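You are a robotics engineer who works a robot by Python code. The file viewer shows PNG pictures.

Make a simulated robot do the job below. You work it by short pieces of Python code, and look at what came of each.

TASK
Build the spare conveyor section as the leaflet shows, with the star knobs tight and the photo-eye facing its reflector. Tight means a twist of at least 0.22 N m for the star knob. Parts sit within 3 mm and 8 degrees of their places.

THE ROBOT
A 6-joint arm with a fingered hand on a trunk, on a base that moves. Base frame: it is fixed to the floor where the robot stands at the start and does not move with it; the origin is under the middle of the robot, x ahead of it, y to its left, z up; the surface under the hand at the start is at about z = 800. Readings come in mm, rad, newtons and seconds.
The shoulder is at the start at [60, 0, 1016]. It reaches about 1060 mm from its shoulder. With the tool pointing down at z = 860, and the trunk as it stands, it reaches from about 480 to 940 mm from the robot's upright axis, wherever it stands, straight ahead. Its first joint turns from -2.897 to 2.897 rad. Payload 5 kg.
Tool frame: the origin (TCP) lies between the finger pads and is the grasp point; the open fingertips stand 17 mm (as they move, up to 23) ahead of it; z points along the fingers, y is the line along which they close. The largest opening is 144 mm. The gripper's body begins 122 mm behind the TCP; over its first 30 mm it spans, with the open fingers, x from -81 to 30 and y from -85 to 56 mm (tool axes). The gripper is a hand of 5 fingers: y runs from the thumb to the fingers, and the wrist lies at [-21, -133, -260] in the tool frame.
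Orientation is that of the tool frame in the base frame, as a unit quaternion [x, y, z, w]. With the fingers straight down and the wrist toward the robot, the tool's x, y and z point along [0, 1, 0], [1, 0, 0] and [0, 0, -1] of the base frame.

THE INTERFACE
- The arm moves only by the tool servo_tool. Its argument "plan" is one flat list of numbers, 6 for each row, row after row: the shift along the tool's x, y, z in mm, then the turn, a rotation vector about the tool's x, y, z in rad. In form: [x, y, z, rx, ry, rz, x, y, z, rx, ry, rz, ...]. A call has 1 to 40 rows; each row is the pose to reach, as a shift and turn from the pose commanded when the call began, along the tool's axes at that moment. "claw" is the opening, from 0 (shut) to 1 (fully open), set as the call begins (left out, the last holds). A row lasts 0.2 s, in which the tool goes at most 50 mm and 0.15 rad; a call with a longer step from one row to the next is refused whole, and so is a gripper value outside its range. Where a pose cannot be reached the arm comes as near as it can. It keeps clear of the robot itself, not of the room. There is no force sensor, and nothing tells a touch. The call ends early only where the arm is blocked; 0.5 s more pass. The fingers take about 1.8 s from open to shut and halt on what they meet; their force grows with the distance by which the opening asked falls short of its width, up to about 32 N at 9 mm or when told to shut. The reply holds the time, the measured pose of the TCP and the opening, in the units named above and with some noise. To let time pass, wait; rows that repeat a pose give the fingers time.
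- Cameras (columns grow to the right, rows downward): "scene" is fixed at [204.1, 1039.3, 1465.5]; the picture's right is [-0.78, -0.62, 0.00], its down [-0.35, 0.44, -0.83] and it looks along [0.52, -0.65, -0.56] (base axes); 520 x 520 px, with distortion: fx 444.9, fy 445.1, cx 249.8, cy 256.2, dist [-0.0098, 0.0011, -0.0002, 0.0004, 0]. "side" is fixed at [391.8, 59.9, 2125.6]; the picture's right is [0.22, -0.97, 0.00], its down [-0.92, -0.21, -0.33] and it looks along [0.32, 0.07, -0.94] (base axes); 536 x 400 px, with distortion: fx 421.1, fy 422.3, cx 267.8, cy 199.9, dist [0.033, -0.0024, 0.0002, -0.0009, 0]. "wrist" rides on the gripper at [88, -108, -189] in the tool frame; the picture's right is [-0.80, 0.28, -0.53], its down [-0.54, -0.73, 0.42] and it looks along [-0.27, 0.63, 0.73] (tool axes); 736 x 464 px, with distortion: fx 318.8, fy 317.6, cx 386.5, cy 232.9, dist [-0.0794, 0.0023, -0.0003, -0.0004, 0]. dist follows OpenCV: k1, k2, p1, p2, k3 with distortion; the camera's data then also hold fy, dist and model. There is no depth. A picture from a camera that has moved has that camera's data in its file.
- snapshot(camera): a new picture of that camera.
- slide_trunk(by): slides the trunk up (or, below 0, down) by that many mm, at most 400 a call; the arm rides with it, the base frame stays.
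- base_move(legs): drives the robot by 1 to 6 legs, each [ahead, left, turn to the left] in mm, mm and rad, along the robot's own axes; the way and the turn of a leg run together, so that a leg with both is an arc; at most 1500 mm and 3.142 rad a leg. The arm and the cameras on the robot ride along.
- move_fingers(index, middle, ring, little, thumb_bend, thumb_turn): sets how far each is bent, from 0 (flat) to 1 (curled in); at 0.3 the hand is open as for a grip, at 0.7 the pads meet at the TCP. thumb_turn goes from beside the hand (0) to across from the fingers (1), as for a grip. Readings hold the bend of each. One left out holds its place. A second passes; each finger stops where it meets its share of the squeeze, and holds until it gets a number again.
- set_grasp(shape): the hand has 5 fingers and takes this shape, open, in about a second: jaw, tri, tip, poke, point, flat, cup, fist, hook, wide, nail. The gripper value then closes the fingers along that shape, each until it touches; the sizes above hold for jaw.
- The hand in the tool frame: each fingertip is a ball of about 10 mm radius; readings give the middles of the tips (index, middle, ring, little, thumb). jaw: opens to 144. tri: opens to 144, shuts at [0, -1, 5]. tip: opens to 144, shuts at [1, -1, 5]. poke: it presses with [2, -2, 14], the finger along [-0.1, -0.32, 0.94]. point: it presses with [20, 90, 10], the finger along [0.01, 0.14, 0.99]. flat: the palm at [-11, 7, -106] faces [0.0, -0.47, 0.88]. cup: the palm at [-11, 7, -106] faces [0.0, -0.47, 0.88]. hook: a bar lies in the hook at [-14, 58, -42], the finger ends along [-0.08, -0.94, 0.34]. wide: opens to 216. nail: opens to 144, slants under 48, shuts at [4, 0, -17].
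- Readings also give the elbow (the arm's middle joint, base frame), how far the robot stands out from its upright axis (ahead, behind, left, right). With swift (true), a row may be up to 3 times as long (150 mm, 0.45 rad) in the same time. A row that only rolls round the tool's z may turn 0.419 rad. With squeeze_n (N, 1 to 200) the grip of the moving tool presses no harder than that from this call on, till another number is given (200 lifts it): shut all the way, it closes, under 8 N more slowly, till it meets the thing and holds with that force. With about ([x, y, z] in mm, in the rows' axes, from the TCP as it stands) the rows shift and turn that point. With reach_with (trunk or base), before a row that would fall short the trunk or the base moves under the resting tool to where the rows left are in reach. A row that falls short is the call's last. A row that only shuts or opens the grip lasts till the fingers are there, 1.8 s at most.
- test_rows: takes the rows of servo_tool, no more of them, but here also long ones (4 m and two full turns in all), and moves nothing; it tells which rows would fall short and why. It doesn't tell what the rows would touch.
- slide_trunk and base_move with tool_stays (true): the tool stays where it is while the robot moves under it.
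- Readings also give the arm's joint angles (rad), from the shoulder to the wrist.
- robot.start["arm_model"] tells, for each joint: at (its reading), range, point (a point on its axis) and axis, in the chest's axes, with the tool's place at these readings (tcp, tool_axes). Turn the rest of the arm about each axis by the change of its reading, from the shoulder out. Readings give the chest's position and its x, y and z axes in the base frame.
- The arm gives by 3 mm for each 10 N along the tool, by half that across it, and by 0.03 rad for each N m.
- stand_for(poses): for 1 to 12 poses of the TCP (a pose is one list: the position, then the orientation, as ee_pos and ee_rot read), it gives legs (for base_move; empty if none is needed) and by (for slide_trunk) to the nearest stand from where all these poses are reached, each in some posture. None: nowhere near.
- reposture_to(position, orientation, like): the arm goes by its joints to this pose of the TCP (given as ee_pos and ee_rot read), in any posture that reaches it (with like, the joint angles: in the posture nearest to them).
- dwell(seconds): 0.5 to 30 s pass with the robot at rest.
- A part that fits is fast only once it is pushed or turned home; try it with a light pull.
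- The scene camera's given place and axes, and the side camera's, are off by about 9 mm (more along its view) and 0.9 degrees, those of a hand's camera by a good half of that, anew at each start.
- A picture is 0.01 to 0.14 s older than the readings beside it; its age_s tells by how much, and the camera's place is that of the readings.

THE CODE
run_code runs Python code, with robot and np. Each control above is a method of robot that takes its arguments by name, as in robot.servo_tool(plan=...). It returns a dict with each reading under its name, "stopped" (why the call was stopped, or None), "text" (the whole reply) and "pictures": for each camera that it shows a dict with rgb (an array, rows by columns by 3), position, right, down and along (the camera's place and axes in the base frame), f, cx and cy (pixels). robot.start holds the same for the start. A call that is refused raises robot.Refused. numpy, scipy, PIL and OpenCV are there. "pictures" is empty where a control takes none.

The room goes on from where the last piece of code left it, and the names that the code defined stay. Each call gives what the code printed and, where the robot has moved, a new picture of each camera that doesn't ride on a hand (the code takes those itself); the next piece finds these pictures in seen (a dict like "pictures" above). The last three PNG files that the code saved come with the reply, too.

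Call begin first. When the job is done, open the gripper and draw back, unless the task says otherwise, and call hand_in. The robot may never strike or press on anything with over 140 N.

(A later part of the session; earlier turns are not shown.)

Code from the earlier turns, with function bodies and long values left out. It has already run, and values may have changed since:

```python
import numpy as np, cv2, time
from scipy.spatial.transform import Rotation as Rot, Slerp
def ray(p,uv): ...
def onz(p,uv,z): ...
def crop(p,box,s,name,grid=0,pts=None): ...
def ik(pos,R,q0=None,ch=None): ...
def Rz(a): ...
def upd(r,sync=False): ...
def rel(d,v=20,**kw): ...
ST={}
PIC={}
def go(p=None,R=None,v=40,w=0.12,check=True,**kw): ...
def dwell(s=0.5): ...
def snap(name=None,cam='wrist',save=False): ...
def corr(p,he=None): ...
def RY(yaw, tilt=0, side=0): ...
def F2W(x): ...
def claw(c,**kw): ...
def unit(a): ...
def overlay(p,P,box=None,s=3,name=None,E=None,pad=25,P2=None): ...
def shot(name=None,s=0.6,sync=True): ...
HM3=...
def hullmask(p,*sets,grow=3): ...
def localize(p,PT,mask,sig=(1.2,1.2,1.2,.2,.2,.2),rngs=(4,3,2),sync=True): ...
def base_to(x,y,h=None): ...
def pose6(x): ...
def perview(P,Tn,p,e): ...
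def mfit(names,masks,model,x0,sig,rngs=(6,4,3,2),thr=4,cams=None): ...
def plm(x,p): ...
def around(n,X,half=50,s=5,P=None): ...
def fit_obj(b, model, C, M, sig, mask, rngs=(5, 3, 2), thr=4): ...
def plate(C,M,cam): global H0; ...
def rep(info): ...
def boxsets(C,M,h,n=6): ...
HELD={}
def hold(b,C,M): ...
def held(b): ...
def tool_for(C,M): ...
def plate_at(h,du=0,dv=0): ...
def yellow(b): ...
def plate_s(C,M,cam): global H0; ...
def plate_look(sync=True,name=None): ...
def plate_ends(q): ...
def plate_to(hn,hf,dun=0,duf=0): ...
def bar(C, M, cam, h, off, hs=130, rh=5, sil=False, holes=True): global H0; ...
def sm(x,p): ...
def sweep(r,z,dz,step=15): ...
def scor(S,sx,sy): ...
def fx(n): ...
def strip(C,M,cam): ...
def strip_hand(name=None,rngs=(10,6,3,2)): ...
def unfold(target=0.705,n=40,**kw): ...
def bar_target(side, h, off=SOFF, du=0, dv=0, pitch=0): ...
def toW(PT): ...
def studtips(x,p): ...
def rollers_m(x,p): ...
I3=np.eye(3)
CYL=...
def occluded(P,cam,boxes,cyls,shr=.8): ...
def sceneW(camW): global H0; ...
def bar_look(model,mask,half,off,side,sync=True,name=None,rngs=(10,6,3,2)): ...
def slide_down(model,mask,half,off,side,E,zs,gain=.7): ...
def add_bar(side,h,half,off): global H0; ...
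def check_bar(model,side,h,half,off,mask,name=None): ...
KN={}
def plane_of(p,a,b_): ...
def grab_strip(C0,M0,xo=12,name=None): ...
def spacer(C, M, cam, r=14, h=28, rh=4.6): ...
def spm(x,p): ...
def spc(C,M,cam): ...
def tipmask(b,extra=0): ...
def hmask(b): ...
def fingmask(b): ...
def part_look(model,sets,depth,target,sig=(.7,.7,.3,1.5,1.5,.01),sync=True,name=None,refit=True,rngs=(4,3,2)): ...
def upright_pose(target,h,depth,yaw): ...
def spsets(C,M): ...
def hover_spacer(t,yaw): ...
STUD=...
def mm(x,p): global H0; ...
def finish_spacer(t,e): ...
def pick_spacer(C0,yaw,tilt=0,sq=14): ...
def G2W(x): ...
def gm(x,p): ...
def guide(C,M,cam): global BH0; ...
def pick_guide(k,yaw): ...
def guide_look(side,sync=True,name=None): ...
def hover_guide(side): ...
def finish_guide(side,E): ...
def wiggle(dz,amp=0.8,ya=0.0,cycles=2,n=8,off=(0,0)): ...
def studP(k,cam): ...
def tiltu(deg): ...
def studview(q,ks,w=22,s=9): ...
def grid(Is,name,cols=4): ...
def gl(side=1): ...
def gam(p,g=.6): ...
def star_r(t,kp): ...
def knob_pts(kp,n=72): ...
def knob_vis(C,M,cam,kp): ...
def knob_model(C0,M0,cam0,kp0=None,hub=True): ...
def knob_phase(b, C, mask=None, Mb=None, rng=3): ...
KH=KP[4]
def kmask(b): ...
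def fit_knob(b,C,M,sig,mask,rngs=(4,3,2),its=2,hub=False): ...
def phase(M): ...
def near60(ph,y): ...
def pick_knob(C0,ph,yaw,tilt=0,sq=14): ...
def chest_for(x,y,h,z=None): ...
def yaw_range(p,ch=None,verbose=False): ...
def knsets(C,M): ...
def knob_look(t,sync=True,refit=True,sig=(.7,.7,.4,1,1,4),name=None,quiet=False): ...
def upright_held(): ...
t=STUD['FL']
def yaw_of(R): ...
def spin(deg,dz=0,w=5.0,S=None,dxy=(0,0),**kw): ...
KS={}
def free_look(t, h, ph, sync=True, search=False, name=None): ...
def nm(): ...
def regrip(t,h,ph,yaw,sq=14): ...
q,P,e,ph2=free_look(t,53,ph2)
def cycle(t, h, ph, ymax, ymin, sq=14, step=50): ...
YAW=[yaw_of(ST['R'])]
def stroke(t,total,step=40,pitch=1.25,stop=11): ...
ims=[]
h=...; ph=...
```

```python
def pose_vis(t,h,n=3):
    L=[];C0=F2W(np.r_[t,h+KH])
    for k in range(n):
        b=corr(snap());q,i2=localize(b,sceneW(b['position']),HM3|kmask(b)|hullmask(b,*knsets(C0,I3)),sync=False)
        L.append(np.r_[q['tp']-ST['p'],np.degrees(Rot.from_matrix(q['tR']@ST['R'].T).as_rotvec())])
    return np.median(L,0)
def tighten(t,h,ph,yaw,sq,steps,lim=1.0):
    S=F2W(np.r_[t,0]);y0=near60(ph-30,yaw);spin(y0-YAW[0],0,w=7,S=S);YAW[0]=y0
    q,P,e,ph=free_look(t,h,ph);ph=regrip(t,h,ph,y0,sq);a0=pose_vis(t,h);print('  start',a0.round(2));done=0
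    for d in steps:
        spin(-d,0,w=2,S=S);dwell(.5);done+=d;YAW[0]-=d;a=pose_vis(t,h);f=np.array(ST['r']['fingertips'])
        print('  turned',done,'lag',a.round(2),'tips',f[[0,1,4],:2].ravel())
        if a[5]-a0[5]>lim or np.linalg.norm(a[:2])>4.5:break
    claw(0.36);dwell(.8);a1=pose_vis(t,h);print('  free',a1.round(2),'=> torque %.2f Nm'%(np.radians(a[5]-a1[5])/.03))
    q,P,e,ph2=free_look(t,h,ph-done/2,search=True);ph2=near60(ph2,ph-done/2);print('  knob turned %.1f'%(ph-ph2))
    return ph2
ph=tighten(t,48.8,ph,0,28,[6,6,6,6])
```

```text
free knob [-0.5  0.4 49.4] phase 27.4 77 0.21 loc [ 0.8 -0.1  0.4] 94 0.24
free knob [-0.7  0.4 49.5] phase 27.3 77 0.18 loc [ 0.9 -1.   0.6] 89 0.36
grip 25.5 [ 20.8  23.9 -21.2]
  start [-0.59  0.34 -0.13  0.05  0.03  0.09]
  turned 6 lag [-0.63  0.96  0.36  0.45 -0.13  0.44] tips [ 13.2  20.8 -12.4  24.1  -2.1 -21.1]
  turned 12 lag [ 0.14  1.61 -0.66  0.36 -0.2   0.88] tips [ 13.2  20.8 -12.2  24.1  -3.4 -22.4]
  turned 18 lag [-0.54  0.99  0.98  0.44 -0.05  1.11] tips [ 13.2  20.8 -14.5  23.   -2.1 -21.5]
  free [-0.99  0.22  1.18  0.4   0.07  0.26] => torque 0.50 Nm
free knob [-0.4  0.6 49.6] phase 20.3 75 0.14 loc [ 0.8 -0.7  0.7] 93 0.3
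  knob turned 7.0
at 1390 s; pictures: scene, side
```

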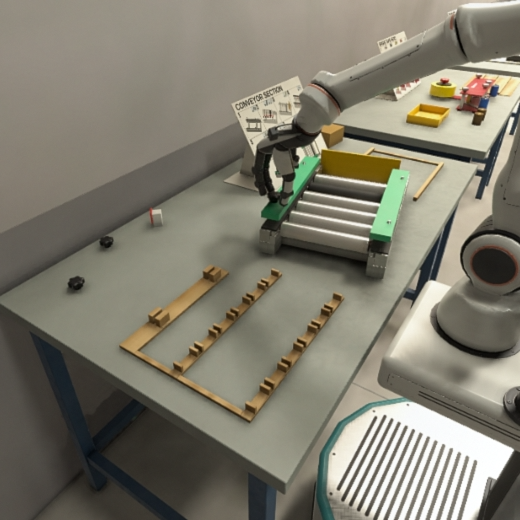

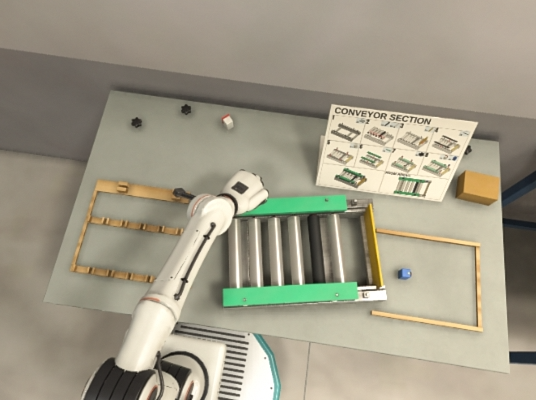

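```python
KS['FL']=ph
def add_knob(k):
    A=np.r_[STUD[k],48.8];CYL.append((A+[0,0,12],A+[0,0,KH],19.5));CYL.append((A,A+[0,0,12],8))
add_knob('FL')
rel([0,0,30],v=10,quiet=True);go([800,230,1000],RY(10),v=20,quiet=True)
print(ST['r']['stands out'])
base_to(197,400,0.074)
C0=KN[2];print(yaw_range(C0+[0,0,1]),yaw_range(C0+[0,0,60]),yaw_range(np.array(KN[1])+[0,0,3]))
```

```text
[687.0, 319.0, 319.0, 319.0]
base None [196.5, 392.7, 0.072] [197.0, 395.7, 1014.2] [795.5, 368.6, 997.9]
(7, [32, -38], 929) (7, [27, -33], 929) (17, [72, -53], 874)
at 1395 s; pictures: scene, side
```

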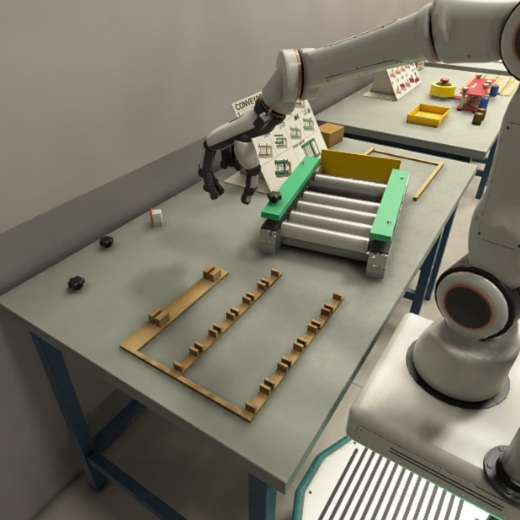

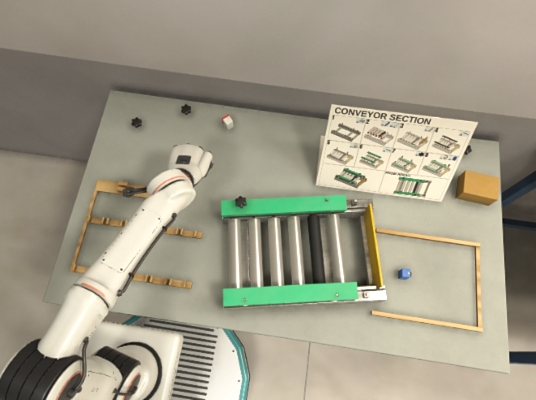

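```python
go([1060,490,900],RY(15),v=25,quiet=True);b=shot('KB0')
def lineplane(p,a,c):
    o,d1=ray(p,a);o,d2=ray(p,c);n=unit(np.cross(d1,d2));return n,n@o
crop(gam(b),(0,0,736,464),2,nm(),grid=50)
crop(gam(PIC['KA2']),(0,0,736,464),2,nm(),grid=50)
```

```text
at 1399 s; pictures: scene, side, v006.png, v007.png
```

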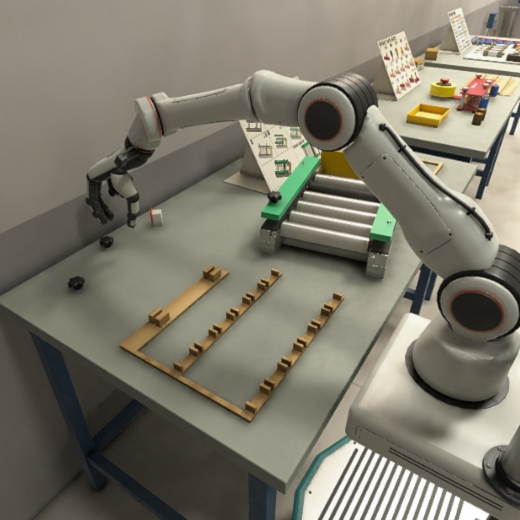

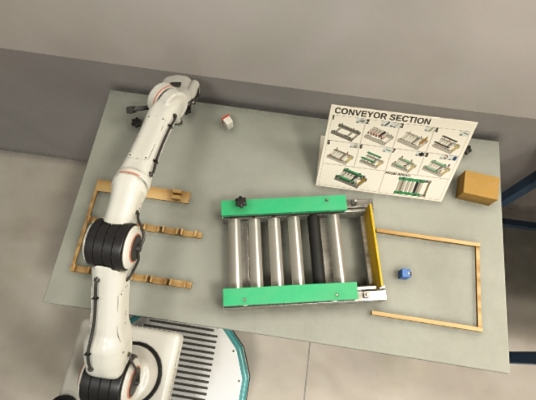

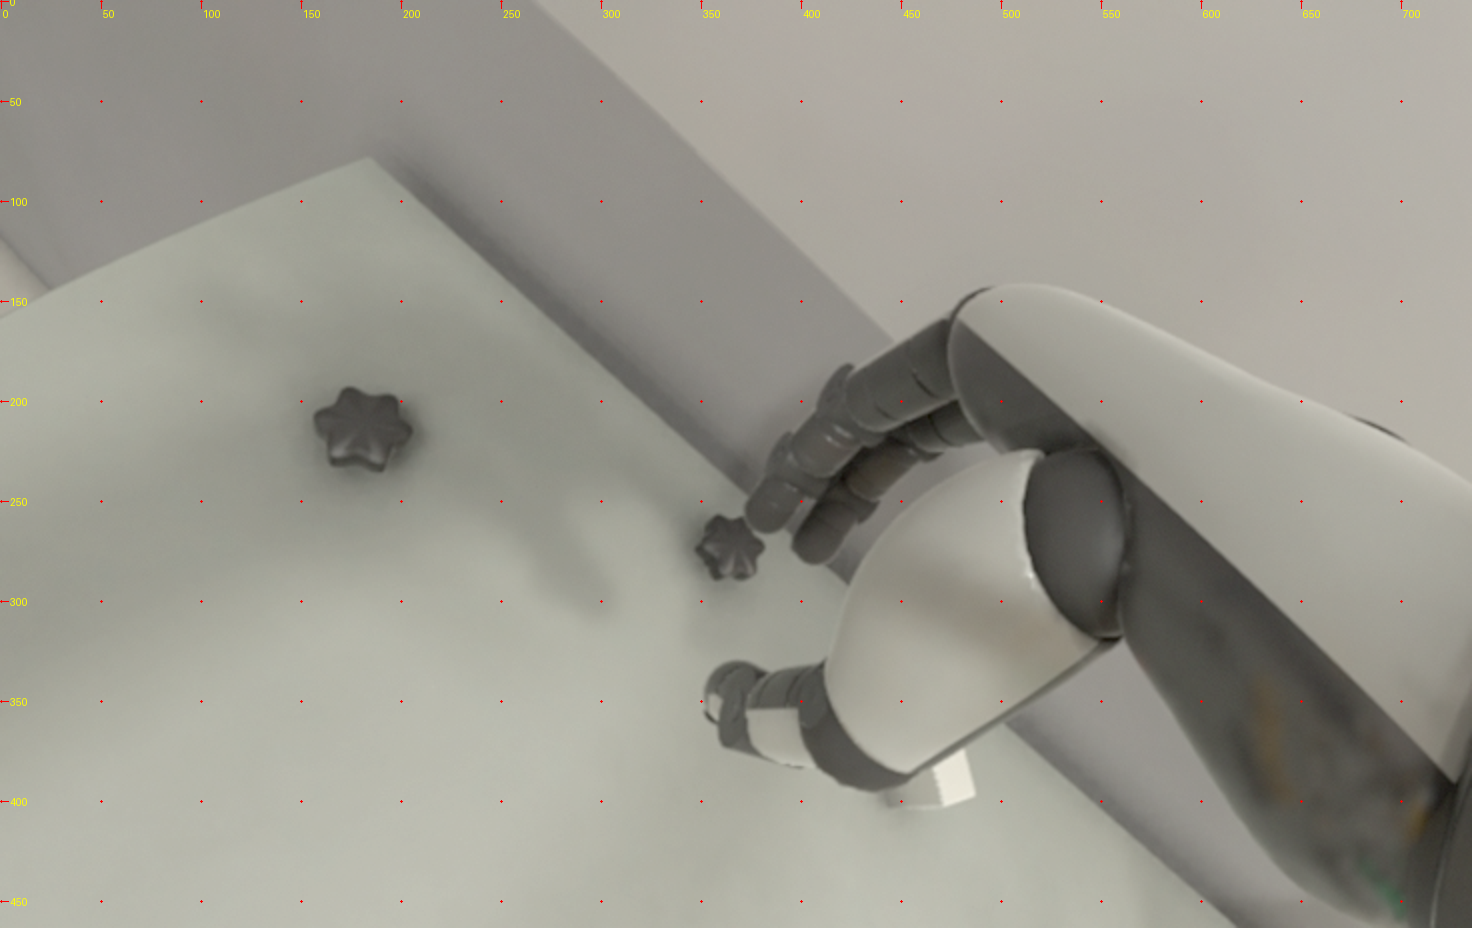

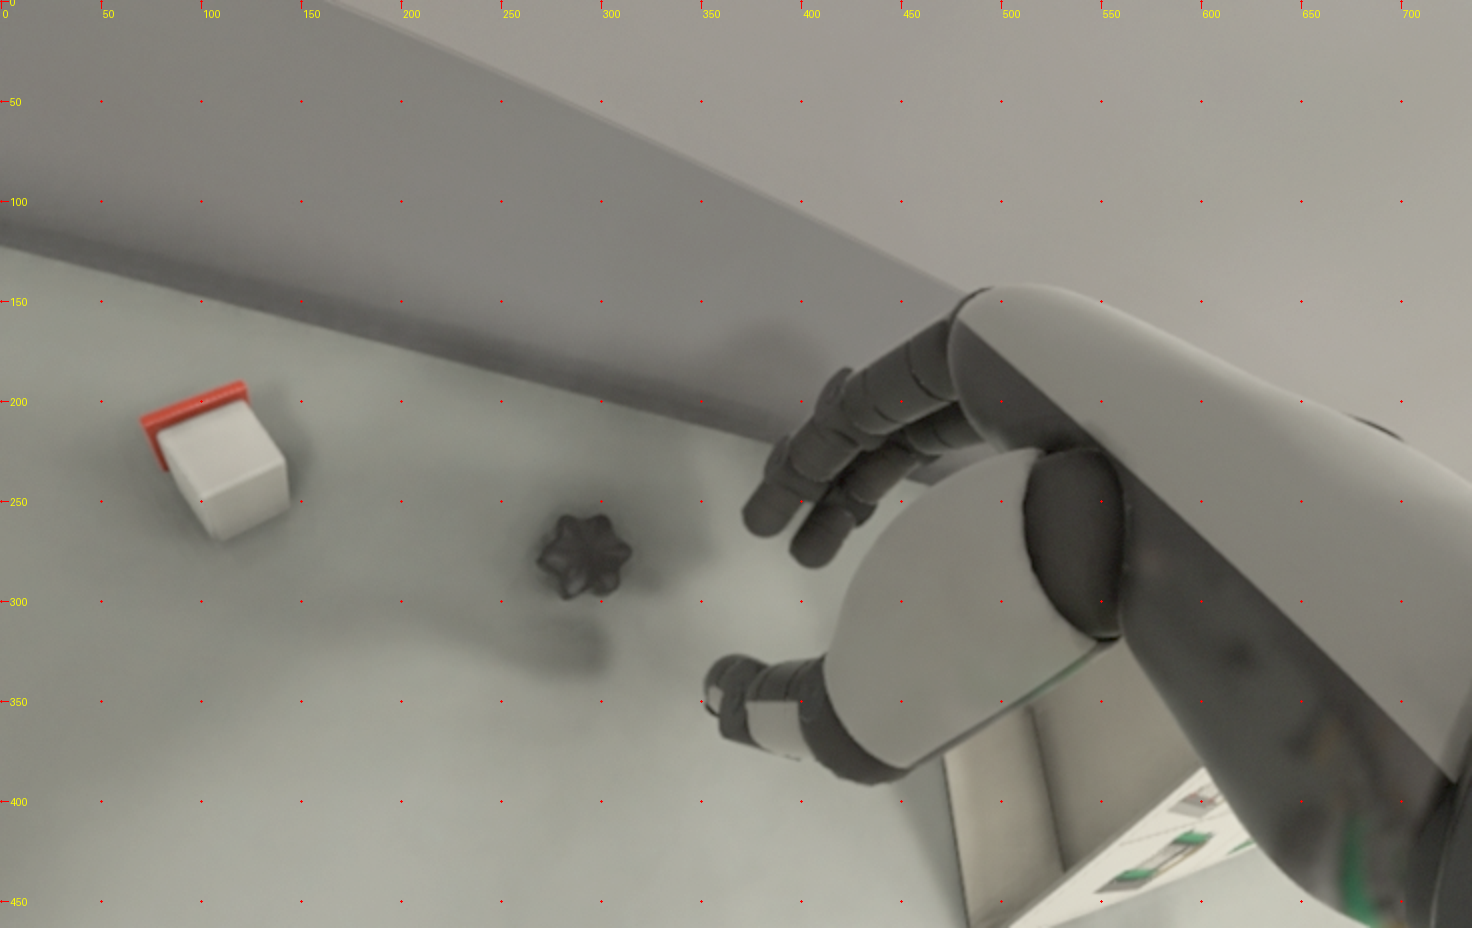

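```python
sd=fx('side')
for z in(860,900,940,980,1020):
    out=[]
    for p,a,c in((b,(267,0),(447,173)),(corr(PIC['KA2']),(165,0),(480,148)),(sd,(0,48),(535,104))):
        A,B=onz(p,a,z),onz(p,c,z);k=(B[0]-A[0])/(B[1]-A[1]);out+=[A[0]+k*(500-A[1]),k]
    print(z,np.round(out,3))
```

```text
860 [1296.09    -0.069 1293.494   -0.068 1257.495   -0.106]
900 [1232.677   -0.069 1232.917   -0.068 1228.902   -0.106]
940 [1169.263   -0.069 1172.34    -0.068 1200.31    -0.106]
980 [1105.85    -0.069 1111.764   -0.068 1171.717   -0.106]
1020 [1042.437   -0.069 1051.187   -0.068 1143.125   -0.106]
at 1399 s; pictures: none, as the robot has not moved
```

```python
C1=np.r_[KN[1][:2],820.5];p1=knob_phase(b,C1)[0];C1,M1,i=fit_knob(b,C1,Rz(p1),[4,4,.5,.1,.1,6],None,rngs=(6,4,2));print(C1,phase(M1),rep(i));KN[1]=C1;PH1=phase(M1)
C2,M2,i=fit_knob(b,KN[2],Rz(15),[4,4,.5,.1,.1,6],kmask(b),rngs=(6,4,2));print(C2,phase(M2),rep(i))
grid(pick_knob(C2,phase(M2),10),nm())
```

```text
[1028.655  655.155  820.483] 13.664174444268884 [ -2.34   0.49  -0.02   0.     0.   -12.34] n68 med0.34 sd[0.28 0.18 0.48 0.1  0.1  0.9 ]
[1118.453  502.207  820.402] 15.407343794107781 [-1.06  0.02 -0.1  -0.    0.    0.41] n77 med0.17 sd[0.33 0.21 0.48 0.1  0.1  0.81]
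[1118.163  502.96   820.572] 14.807787330518215 [-0.08  0.8   0.17 -0.04 -0.03 -0.6 ] n76 med0.14 sd[0.34 0.25 0.58 0.2  0.2  0.63]
STOPPED stopped in row 3: the arm was blocked; the commanded pose is now the measured one err [-10.596   4.396  26.928] [ 0.054 -0.072 -0.034]
t: 1401.7
ee_pos: [1106.6, 507.1, 858.0]
ee_rot: [0.623, 0.781, 0.043, 0.012]
width: 49.1
shape: tri
bend: [0.57, 0.56, 0.95, 0.96, 0.57, 1.0]
fingertips: [[11.8, 34.7, 4.8], [-12.9, 35.3, 6.3], [-34.8, -9.7, -79.2], [-51.8, -12.0, -87.7], [0.1, -35.9, 4.2]]
joint angles: [0.01, 0.93, 0.0, 0.955, 0.099, 0.644, -0.494]
elbow: [564.1, 419.2, 1193.9]
joints allow a turn about the tool's z of: [0.873, -0.349]
trunk travel left (down, up): [-423.0, 167.0]
robot x, y, heading: [194.2, 393.7, 0.072]
stands out: [1003.0, 319.0, 319.0, 319.0]
chest position: [195.2, 394.7, 1014.0]
chest axes: [[0.9975, 0.0701, 0.001], [-0.0701, 0.9975, -0.0002], [-0.001, 0.0002, 1.0]]
stopped in row 3: the arm was blocked; the commanded pose is now the measured one
Traceback (most recent call last):
  File "code149", line 4, in <module>
    grid(pick_knob(C2,phase(M2),10),nm())
         ~~~~~~~~~^^^^^^^^^^^^^^^^^
  File "code132", line 17, in pick_knob
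    go(C-up-R@Gc+[0,0,10],R,v=10,quiet=True);b=shot();C,M,i1=fit_knob(b,C,M,[2,2,.5,.2,.2,3],kmask(b));print(C,phase(M),rep(i1))
    ~~^^^^^^^^^^^^^^^^^^^^^^^^^^^^^^^^^^^^^^
RuntimeError: stopped
at 1402 s; pictures: scene, side
```

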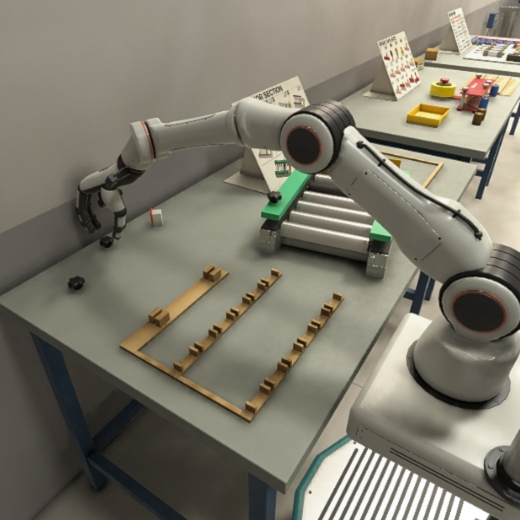

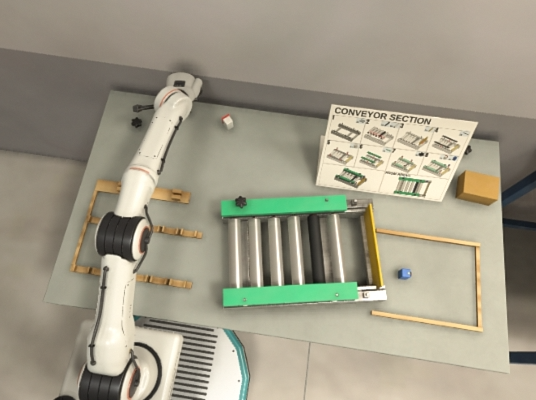

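```python
print(ST['p'],yaw_of(ST['R']),ST['R'])
b=corr(snap('blk'));crop(gam(b),(0,0,736,464),2,nm())
s=snap(cam='scene');crop(gam(s),(40,130,200,290),6,nm())
s=snap(cam='side');crop(gam(s),(110,40,260,160),7,nm())
print(b['tp'])
```

```text
[1106.6  507.1  858. ] 12.759227893613506 [[-0.224  0.972  0.072]
 [ 0.974  0.22   0.052]
 [ 0.035  0.082 -0.996]]
[1106.202  505.596  857.047]
at 1402 s; pictures: v008.png, v009.png, v010.png
```

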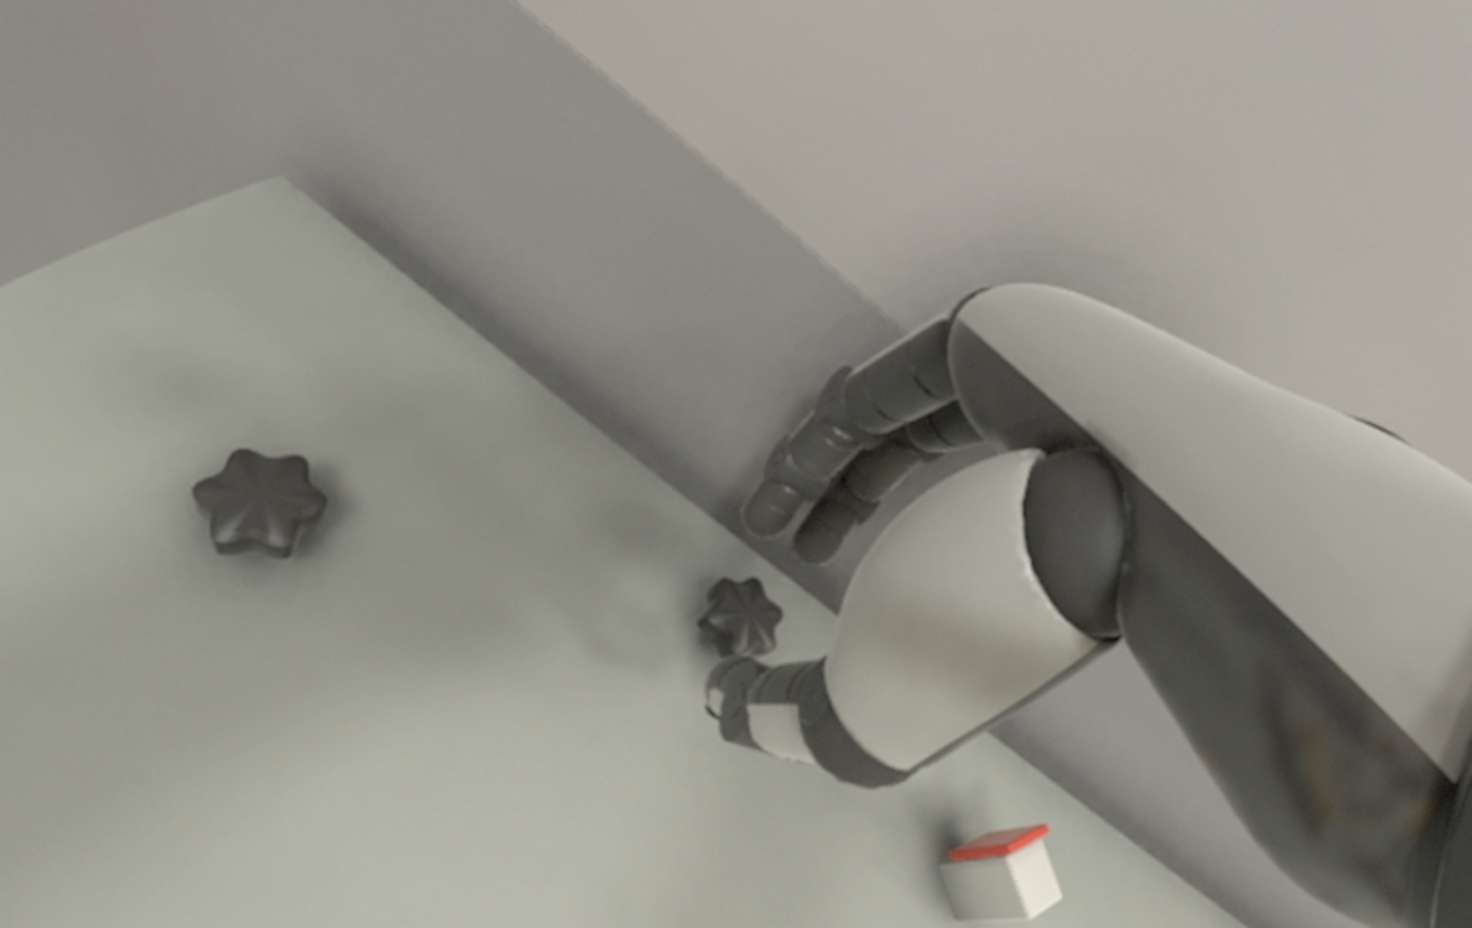

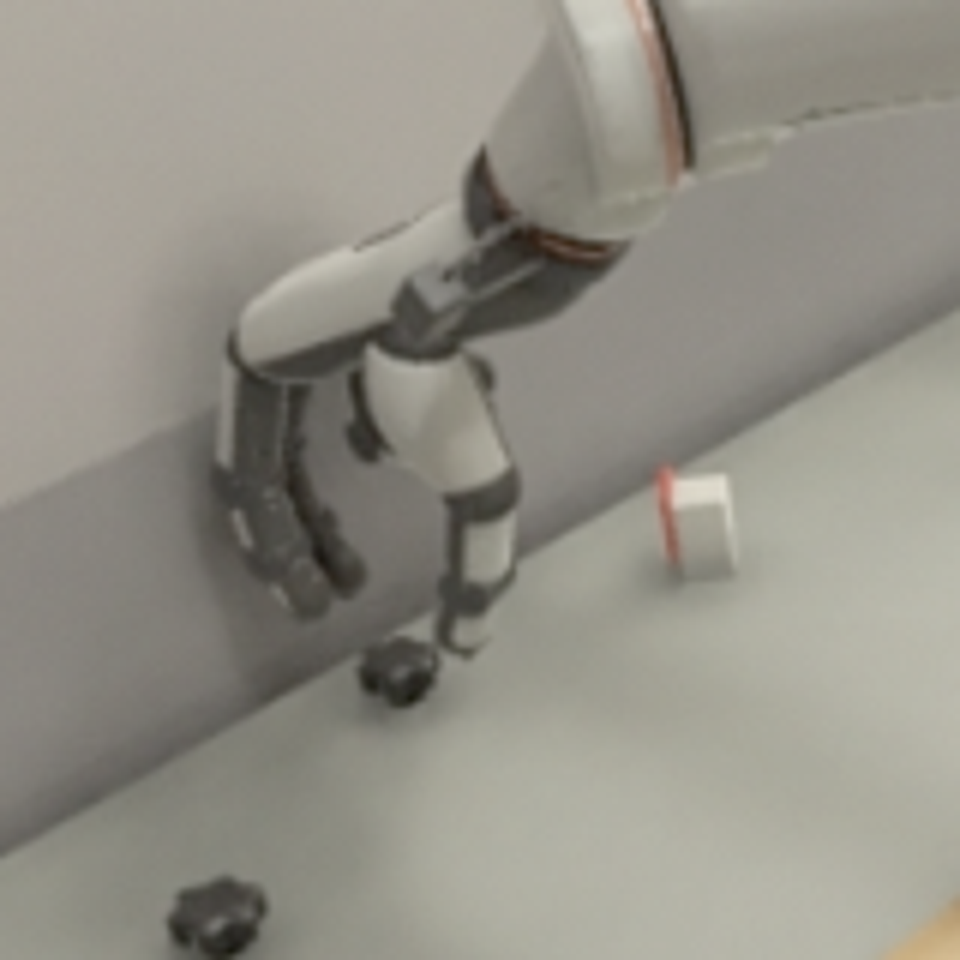

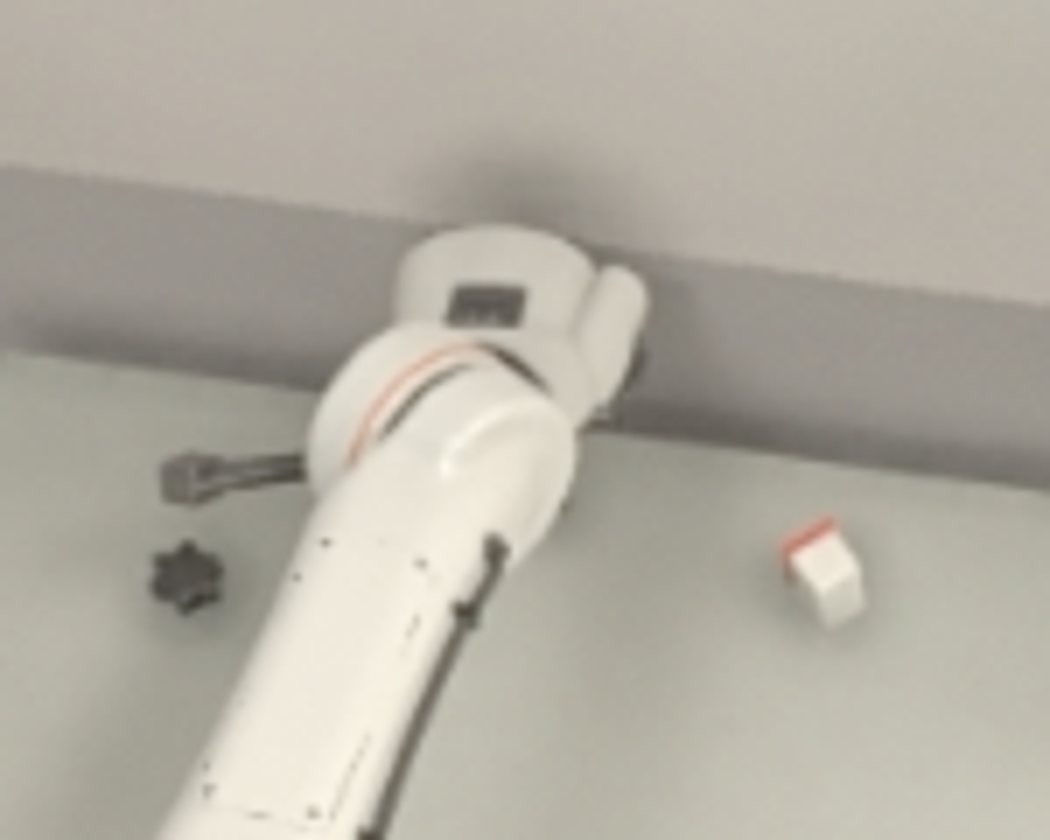

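```python
go(ST['p']+[-45,-3,8],v=8,quiet=True);go([1030,495,890],RY(10),v=10,w=.05,quiet=True);b=shot()
def ahead(p):
    X,Y,H=ST['r']['robot x, y, heading'];return (p[0]-X)*np.cos(H)+(p[1]-Y)*np.sin(H)
def extent():
    e=[]
    for k in range(2):
        r=dwell(.5);e.append(r['stands out'][0]-ahead(np.array(r['ee_pos'])))
    return round(float(np.mean(e)),1)
print('tri .36 yaw10',extent(),ST['r']['fingertips'],ST['r']['robot x, y, heading'])
C2,M2,i=fit_knob(b,KN[2],Rz(15),[4,4,.5,.1,.1,6],kmask(b),rngs=(6,4,2));print(C2,phase(M2),rep(i))
print(RY(64,0,20),RY(64,0,-20))
for sd_ in(20,-20):
    R=RY(64,0,sd_);print(sd_,R@[-21,-133,-260],ik(C2,R))
```

```text
tri .36 yaw10 87.1 [[12.1, 33.2, 4.8], [-11.8, 34.1, 6.4], [-34.8, -9.7, -79.2], [-51.8, -12.0, -87.7], [0.1, -35.4, 3.6]] [193.7, 393.6, 0.072]
[1118.578  503.227  820.383] 14.460128289075213 [-0.68  0.97 -0.12 -0.   -0.   -0.54] n53 med0.18 sd[0.35 0.26 0.49 0.1  0.1  0.99]
[[-0.845  0.438 -0.307]
 [ 0.412  0.899  0.15 ]
 [ 0.342  0.    -0.94 ]] [[-0.845  0.438  0.307]
 [ 0.412  0.899 -0.15 ]
 [-0.342  0.    -0.94 ]]
20 [  39.359 -167.172  237.138] (array([ 0.146,  1.405,  0.   ,  0.206,  0.258,  1.608, -1.596]), 97.32186159174884)
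-20 [-120.492  -89.208  251.503] (array([ 0.051,  1.104,  0.   ,  0.723,  0.356,  0.942, -1.778]), 1.539282123950597e-12)
at 1407 s; pictures: scene, side
```

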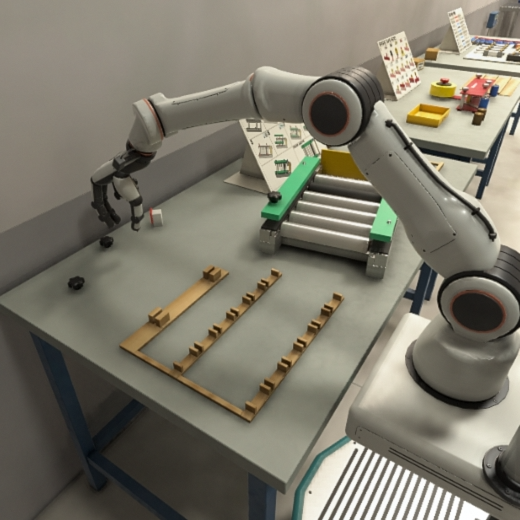

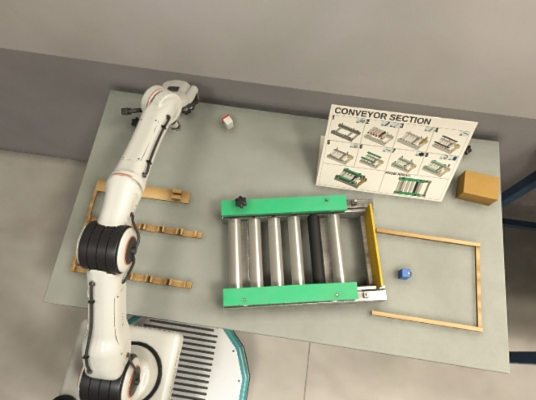

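```python
go([1000,495,880],RY(44.5,0,-22),v=10,w=.08,quiet=True)
print('tri',extent())
upd(robot.set_grasp(shape='tip'));claw(0.34)
print('tip',extent(),ST['r']['width'],ST['r']['fingertips'])
b=shot('tipH');crop(gam(b),(0,0,736,464),2,nm())
```

```text
tri 68.4
tip 56.4 50.5 [[-0.4, 34.8, 3.9], [-13.2, -4.7, -67.1], [-35.8, -10.0, -78.9], [-53.0, -11.8, -86.7], [-0.4, -35.9, 4.5]]
at 1415 s; pictures: scene, side, v011.png
```

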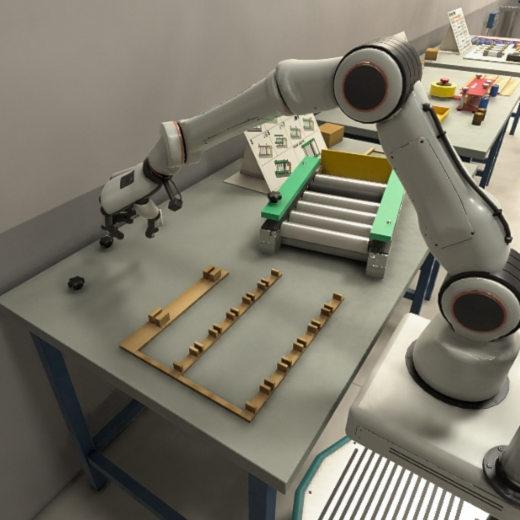

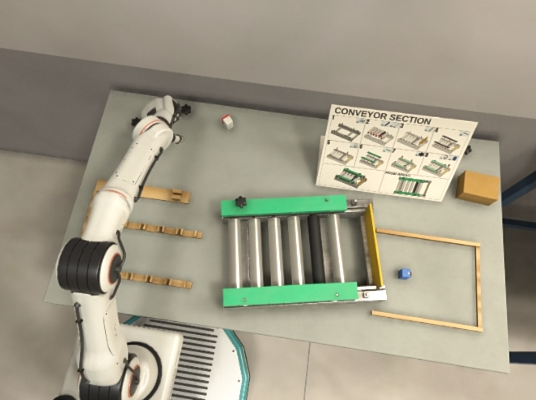

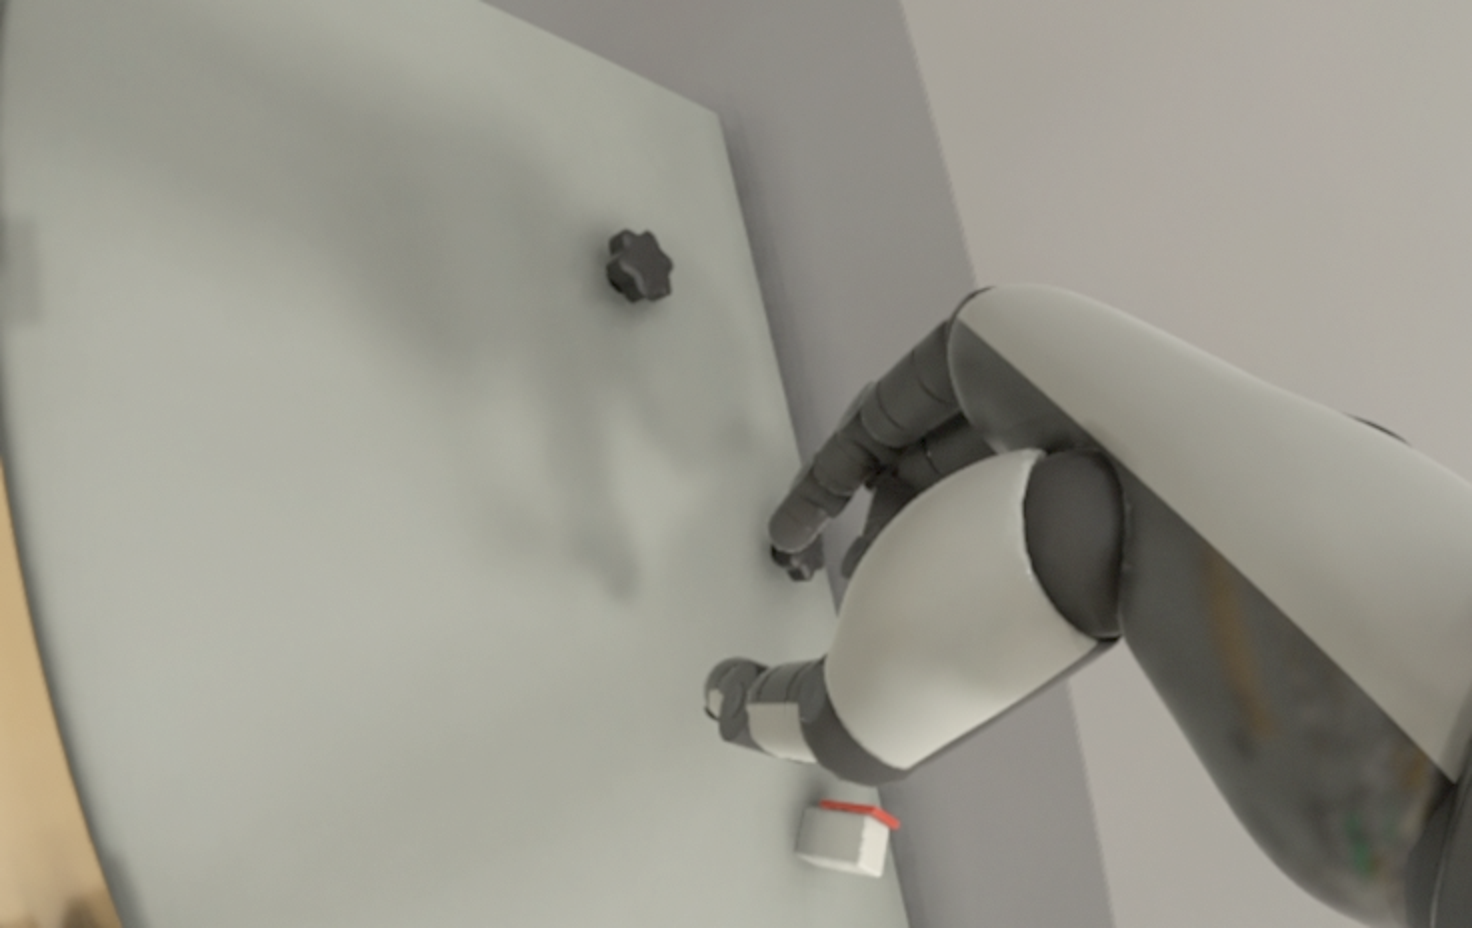

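```python
for z in(900,910,920,930,940):
    out=[]
    for p,a,c in((b,(451,1),(556,460)),(corr(PIC['blk']),(257,1),(452,165)),(corr(PIC['KA3']),(340,1),(485,146))):
        A,B=onz(p,a,z),onz(p,c,z);k=(B[0]-A[0])/(B[1]-A[1]);out+=[A[0]+k*(500-A[1]),k]
    print(z,np.round(out,3))
def pinch_knob(C0,ph,yaw,side,sq=8):
    R=RY(near60(ph+30,yaw),0,side);Gc=np.array([-.3,-.3,4.3]);up=np.array([0,0,4.5]);M=Rz(ph)
    go(C0-up-R@Gc+[-25,0,40],R,v=10,quiet=True);b=shot();print('ahead',ST['r']['stands out'][0]);C,M,i1=fit_knob(b,C0,M,[3,3,.7,.2,.2,8],kmask(b),rngs=(6,4,2));print(C,phase(M),rep(i1))
    R=RY(near60(phase(M)+30,yaw),0,side)
    go(C-up-R@Gc+[0,0,26],R,v=4,quiet=True);b=shot(sync=False);print('ahead',ST['r']['stands out'][0],'lag',b['tp']-ST['p'])
    if np.linalg.norm(b['tp']-ST['p'])>3.5: raise RuntimeError('touch?')
    C,M,i1=fit_knob(b,C,M,[2,2,.5,.2,.2,3],kmask(b));print(C,phase(M),rep(i1))
    go(C-up-R@Gc+[0,0,10],R,v=4,quiet=True);b=shot();C,M,i1=fit_knob(b,C,M,[2,2,.5,.2,.2,3],kmask(b));print(C,phase(M),rep(i1))
    go(C-up-R@Gc,R,v=3,quiet=True);claw(0,squeeze_n=sq);r=dwell(.8);print(r['width'],r['fingertips'])
    b=shot(sync=False);C,M,i1=fit_knob(b,C,M,[3,3,.7,2,2,6],kmask(b),rngs=(6,4,2));hold(b,C,M);print(HELD['c'],rep(i1))
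    I0=around(gam(b),C-[0,0,5],55,6,i1['P'])
    rel([-3,0,10],v=4,quiet=True)
    b=shot('knh',sync=False);C,M,i1=fit_knob(b,*held(b),[1.5,1.5,.6,6,6,4],kmask(b));hold(b,C,M);print(HELD['c'],M[:,2],rep(i1))
    return [I0,around(gam(b),C-[0,0,5],55,6,i1['P'])]
grid(pinch_knob(np.r_[C2[:2],820.5],14.5,44,-22),nm())
```

```text
900 [1311.011   -0.07  1245.122   -0.083 1345.111    0.114]
910 [1270.777   -0.07  1225.323   -0.083 1300.878    0.114]
920 [1230.543   -0.07  1205.525   -0.083 1256.645    0.114]
930 [1190.308   -0.07  1185.727   -0.083 1212.413    0.114]
940 [1150.074   -0.07  1165.929   -0.083 1168.18     0.114]
ahead 959.0
[1117.183  502.018  820.2  ] 15.279878024403153 [-1.65 -0.82 -0.3  -0.02 -0.04  0.78] n70 med0.26 sd[0.65 0.32 0.57 0.2  0.2  0.92]
ahead 983.0 lag [ 0.601 -1.168  1.251]
[1119.161  501.746  820.76 ] 15.936099782329793 [ 1.84 -0.78  0.56 -0.04 -0.09  0.66] n70 med0.24 sd[0.47 0.24 0.43 0.2  0.2  0.77]
[1117.283  501.491  820.593] 15.613689562030293 [-1.88  0.27 -0.16  0.   -0.07 -0.32] n70 med0.36 sd[0.52 0.26 0.43 0.2  0.2  0.87]
26.7 [[1.7, 24.5, 5.8], [-12.4, -4.5, -82.9], [-35.3, -6.6, -91.9], [-52.4, -8.2, -100.1], [0.5, -22.2, 3.9]]
[-1.807 -0.118  0.767] [ 0.36 -0.9   0.04 -0.38 -0.27  1.46] n23 med0.18 sd[0.86 0.42 0.66 1.45 1.1  1.29]
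[-1.444  0.244  0.57 ] [-0.024  0.042  0.999] [ 0.12  0.53  0.05 -2.41 -0.15 -1.05] n31 med0.15 sd[0.63 0.27 0.54 1.44 0.98 1.26]
at 1428 s; pictures: scene, side, v012.png
```

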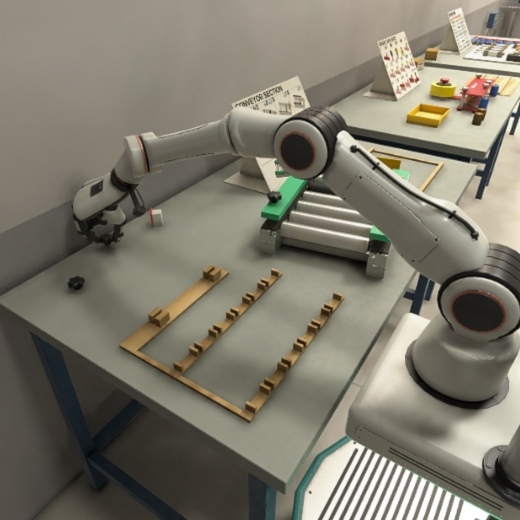

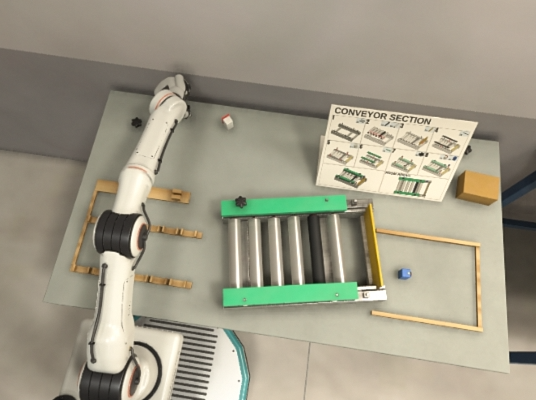

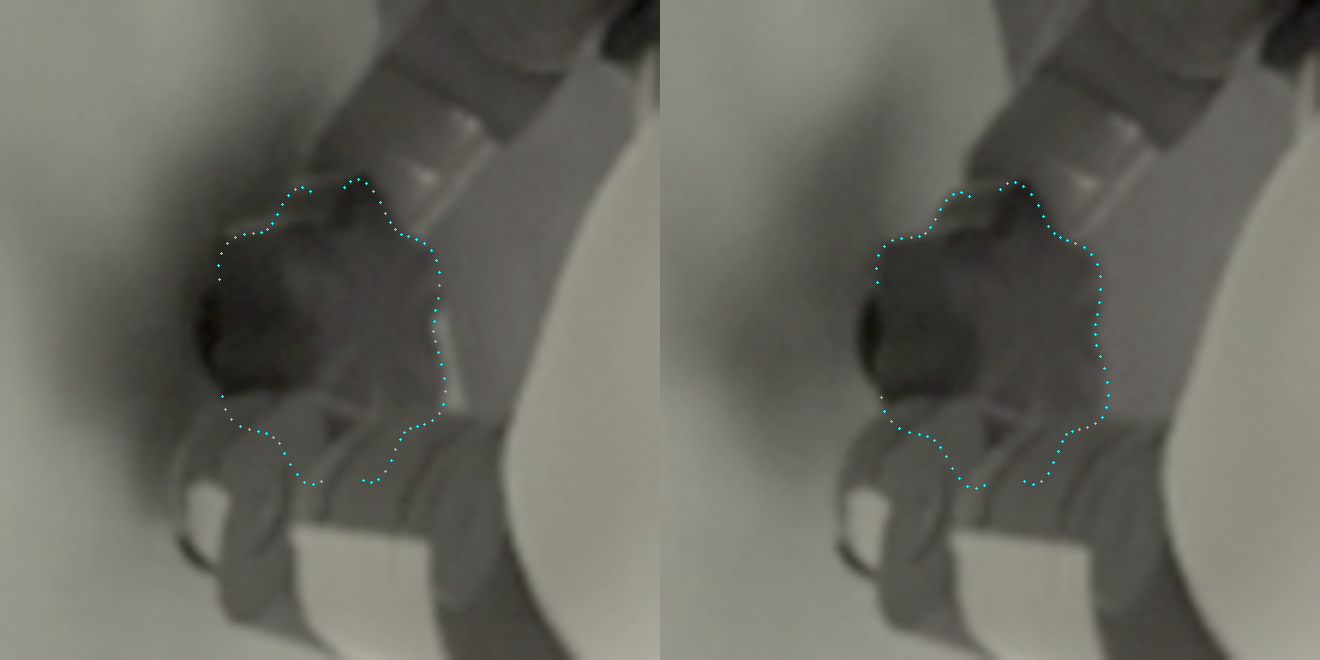

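```python
def set_down(xy):
    C,M=held(dict(tp=ST['p'],tR=ST['R']));d=np.r_[xy-C[:2],0]
    rel(d,v=12,quiet=True);b=shot();C,M,i1=fit_knob(b,*held(b),[1,1,.6,3,3,3],kmask(b));hold(b,C,M);print(C,M[:,2],rep(i1))
    rel([0,0,820.0-C[2]],v=2.5,quiet=True);dwell(.5);claw(0.34);dwell(.5)
    b=shot(sync=False);C,M,i1=fit_knob(b,np.r_[C[:2],820.5],Rz(phase(M)),[3,3,.5,.2,.2,6],kmask(b));print(C,phase(M),rep(i1))
    rel([0,0,45],v=8,quiet=True);return C,phase(M)
C2,p2=set_down(np.array([1000,495.]))
go(np.r_[C2[:2],880],RY(15),v=10,w=.08,quiet=True);upd(robot.set_grasp(shape='tri'));claw(0.36)
grid(pick_knob(np.r_[C2[:2],820.5],p2,10),nm())
```

```text
[999.705 494.806 829.805] [-0.026  0.042  0.999] [-0.06  0.08  0.01  0.08 -0.14 -0.56] n31 med0.14 sd[0.57 0.25 0.49 1.24 0.92 1.16]
[1000.309  494.826  820.626] 14.956824810760105 [ 0.59 -0.14  0.13  0.01 -0.12 -0.49] n66 med0.30 sd[0.55 0.29 0.43 0.2  0.19 0.86]
[1000.149  495.485  820.408] 15.435764119218016 [ 0.02  0.68 -0.09  0.01 -0.02  0.48] n83 med0.13 sd[0.3  0.25 0.57 0.2  0.2  0.61]
[1000.34   495.249  820.643] 15.371128765610583 [ 0.12 -0.28  0.23  0.   -0.04 -0.06] n82 med0.20 sd[0.26 0.22 0.43 0.2  0.2  0.6 ]
22.8 [[13.6, 18.7, 6.2], [-11.7, 20.3, 4.6], [-35.2, -7.0, -92.3], [-51.8, -7.9, -100.1], [1.0, -25.4, 4.3]]
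[-2.629  3.947  0.447] [ 1.95 -2.21  0.07  0.01  0.05 -0.3 ] n13 med0.14 sd[0.61 0.46 0.69 0.99 1.   2.92]
[-2.661  4.281  0.459] [-0.006 -0.024 -1.   ] [ 0.33 -0.03 -0.02  0.25 -0.96  0.11] n13 med0.15 sd[0.5  0.4  0.58 3.46 3.71 2.43]
at 1452 s; pictures: scene, side, v013.png
```

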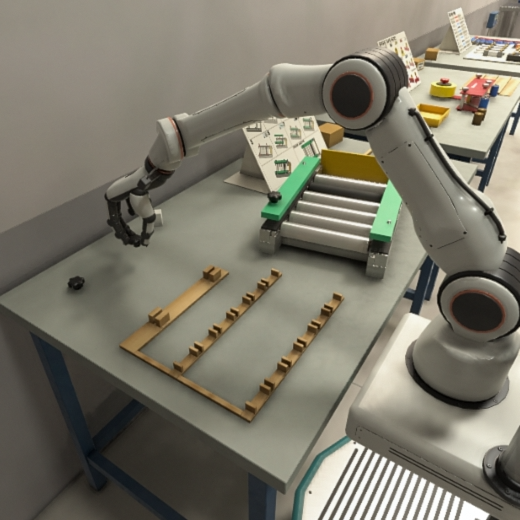

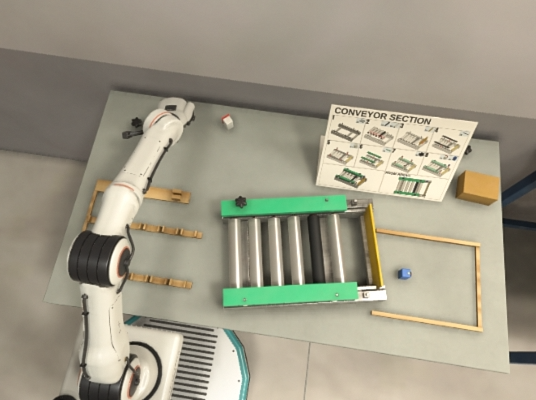

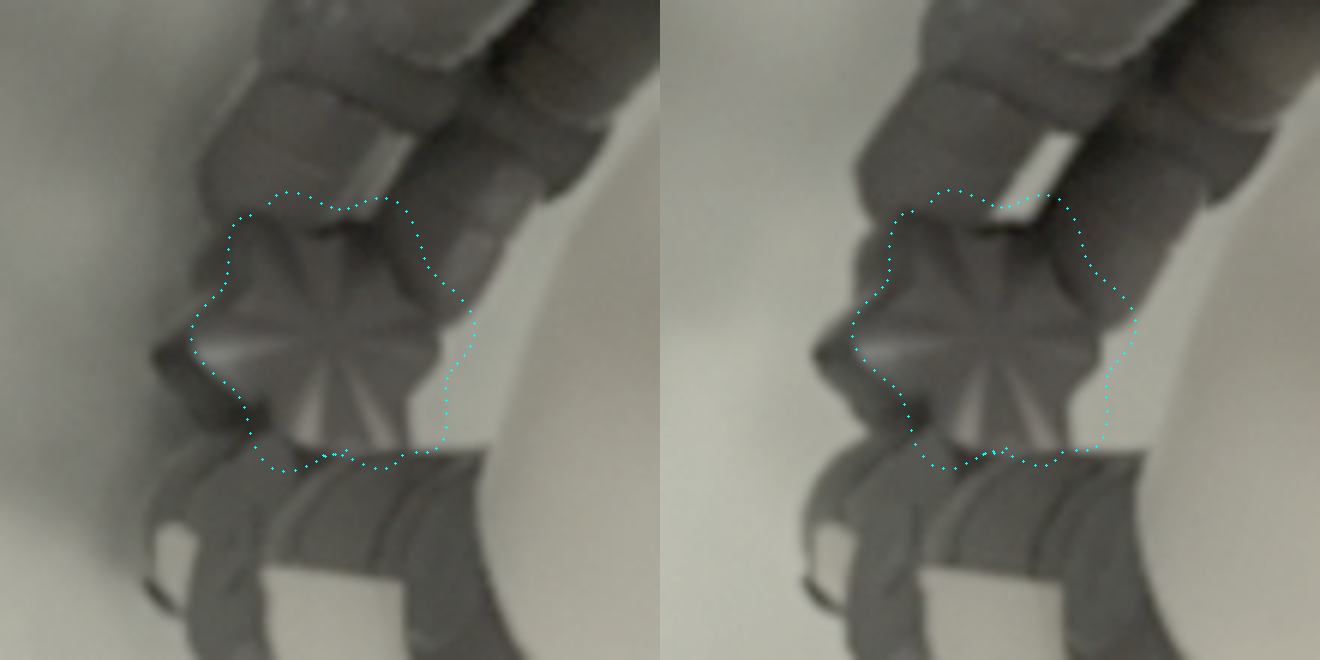

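```python
def refit_held(name=None):
    f=np.array(ST['r']['fingertips']);HELD['c']=np.array([(f[0,0]+f[1,0]+f[4,0])/3,((f[0,1]+f[1,1])/2-21.2+f[4,1]+24)/2,.5]);upright_held()
    b=shot(name,sync=False);C,M,i1=fit_knob(b,*held(b),[1,1,.4,2,2,4],kmask(b));hold(b,C,M);print(HELD['c'],HELD['M'][:,2],rep(i1))
    return around(gam(b),C-[0,0,5],55,6,i1['P'])
I=refit_held();I.save(nm())
for k,bs in(('NL',[(-40,130,0.07),(-20,260,0.07),(0,350,0.07)]),('FR',[(225,-37,0.07),(225,50,0.07)]),('NR',[(20,-114,0.07),(0,-114,0.07)])):
    for B in bs: print(k,B,yaw_range(F2W(np.r_[STUD[k],72]),chest_for(*B)))
```

```text
[ 0.798 -1.291  0.656] [-0.03  -0.015 -0.999] [ 0.28  0.63 -0.16  1.76 -0.85 -0.39] n30 med0.17 sd[0.33 0.22 0.38 1.5  1.5  1.04]
NL (-40, 130, 0.07) (0, [115, -225], 549)
NL (-20, 260, 0.07) (-14, [101, -239], 544)
NL (0, 350, 0.07) (-23, [92, -248], 554)
FR (225, -37, 0.07) (0, [115, -170], 627)
FR (225, 50, 0.07) (-8, [107, -173], 634)
NR (20, -114, 0.07) (0, [115, -225], 560)
NR (0, -114, 0.07) (0, [115, -225], 580)
at 1453 s; pictures: scene, side, v014.png
```

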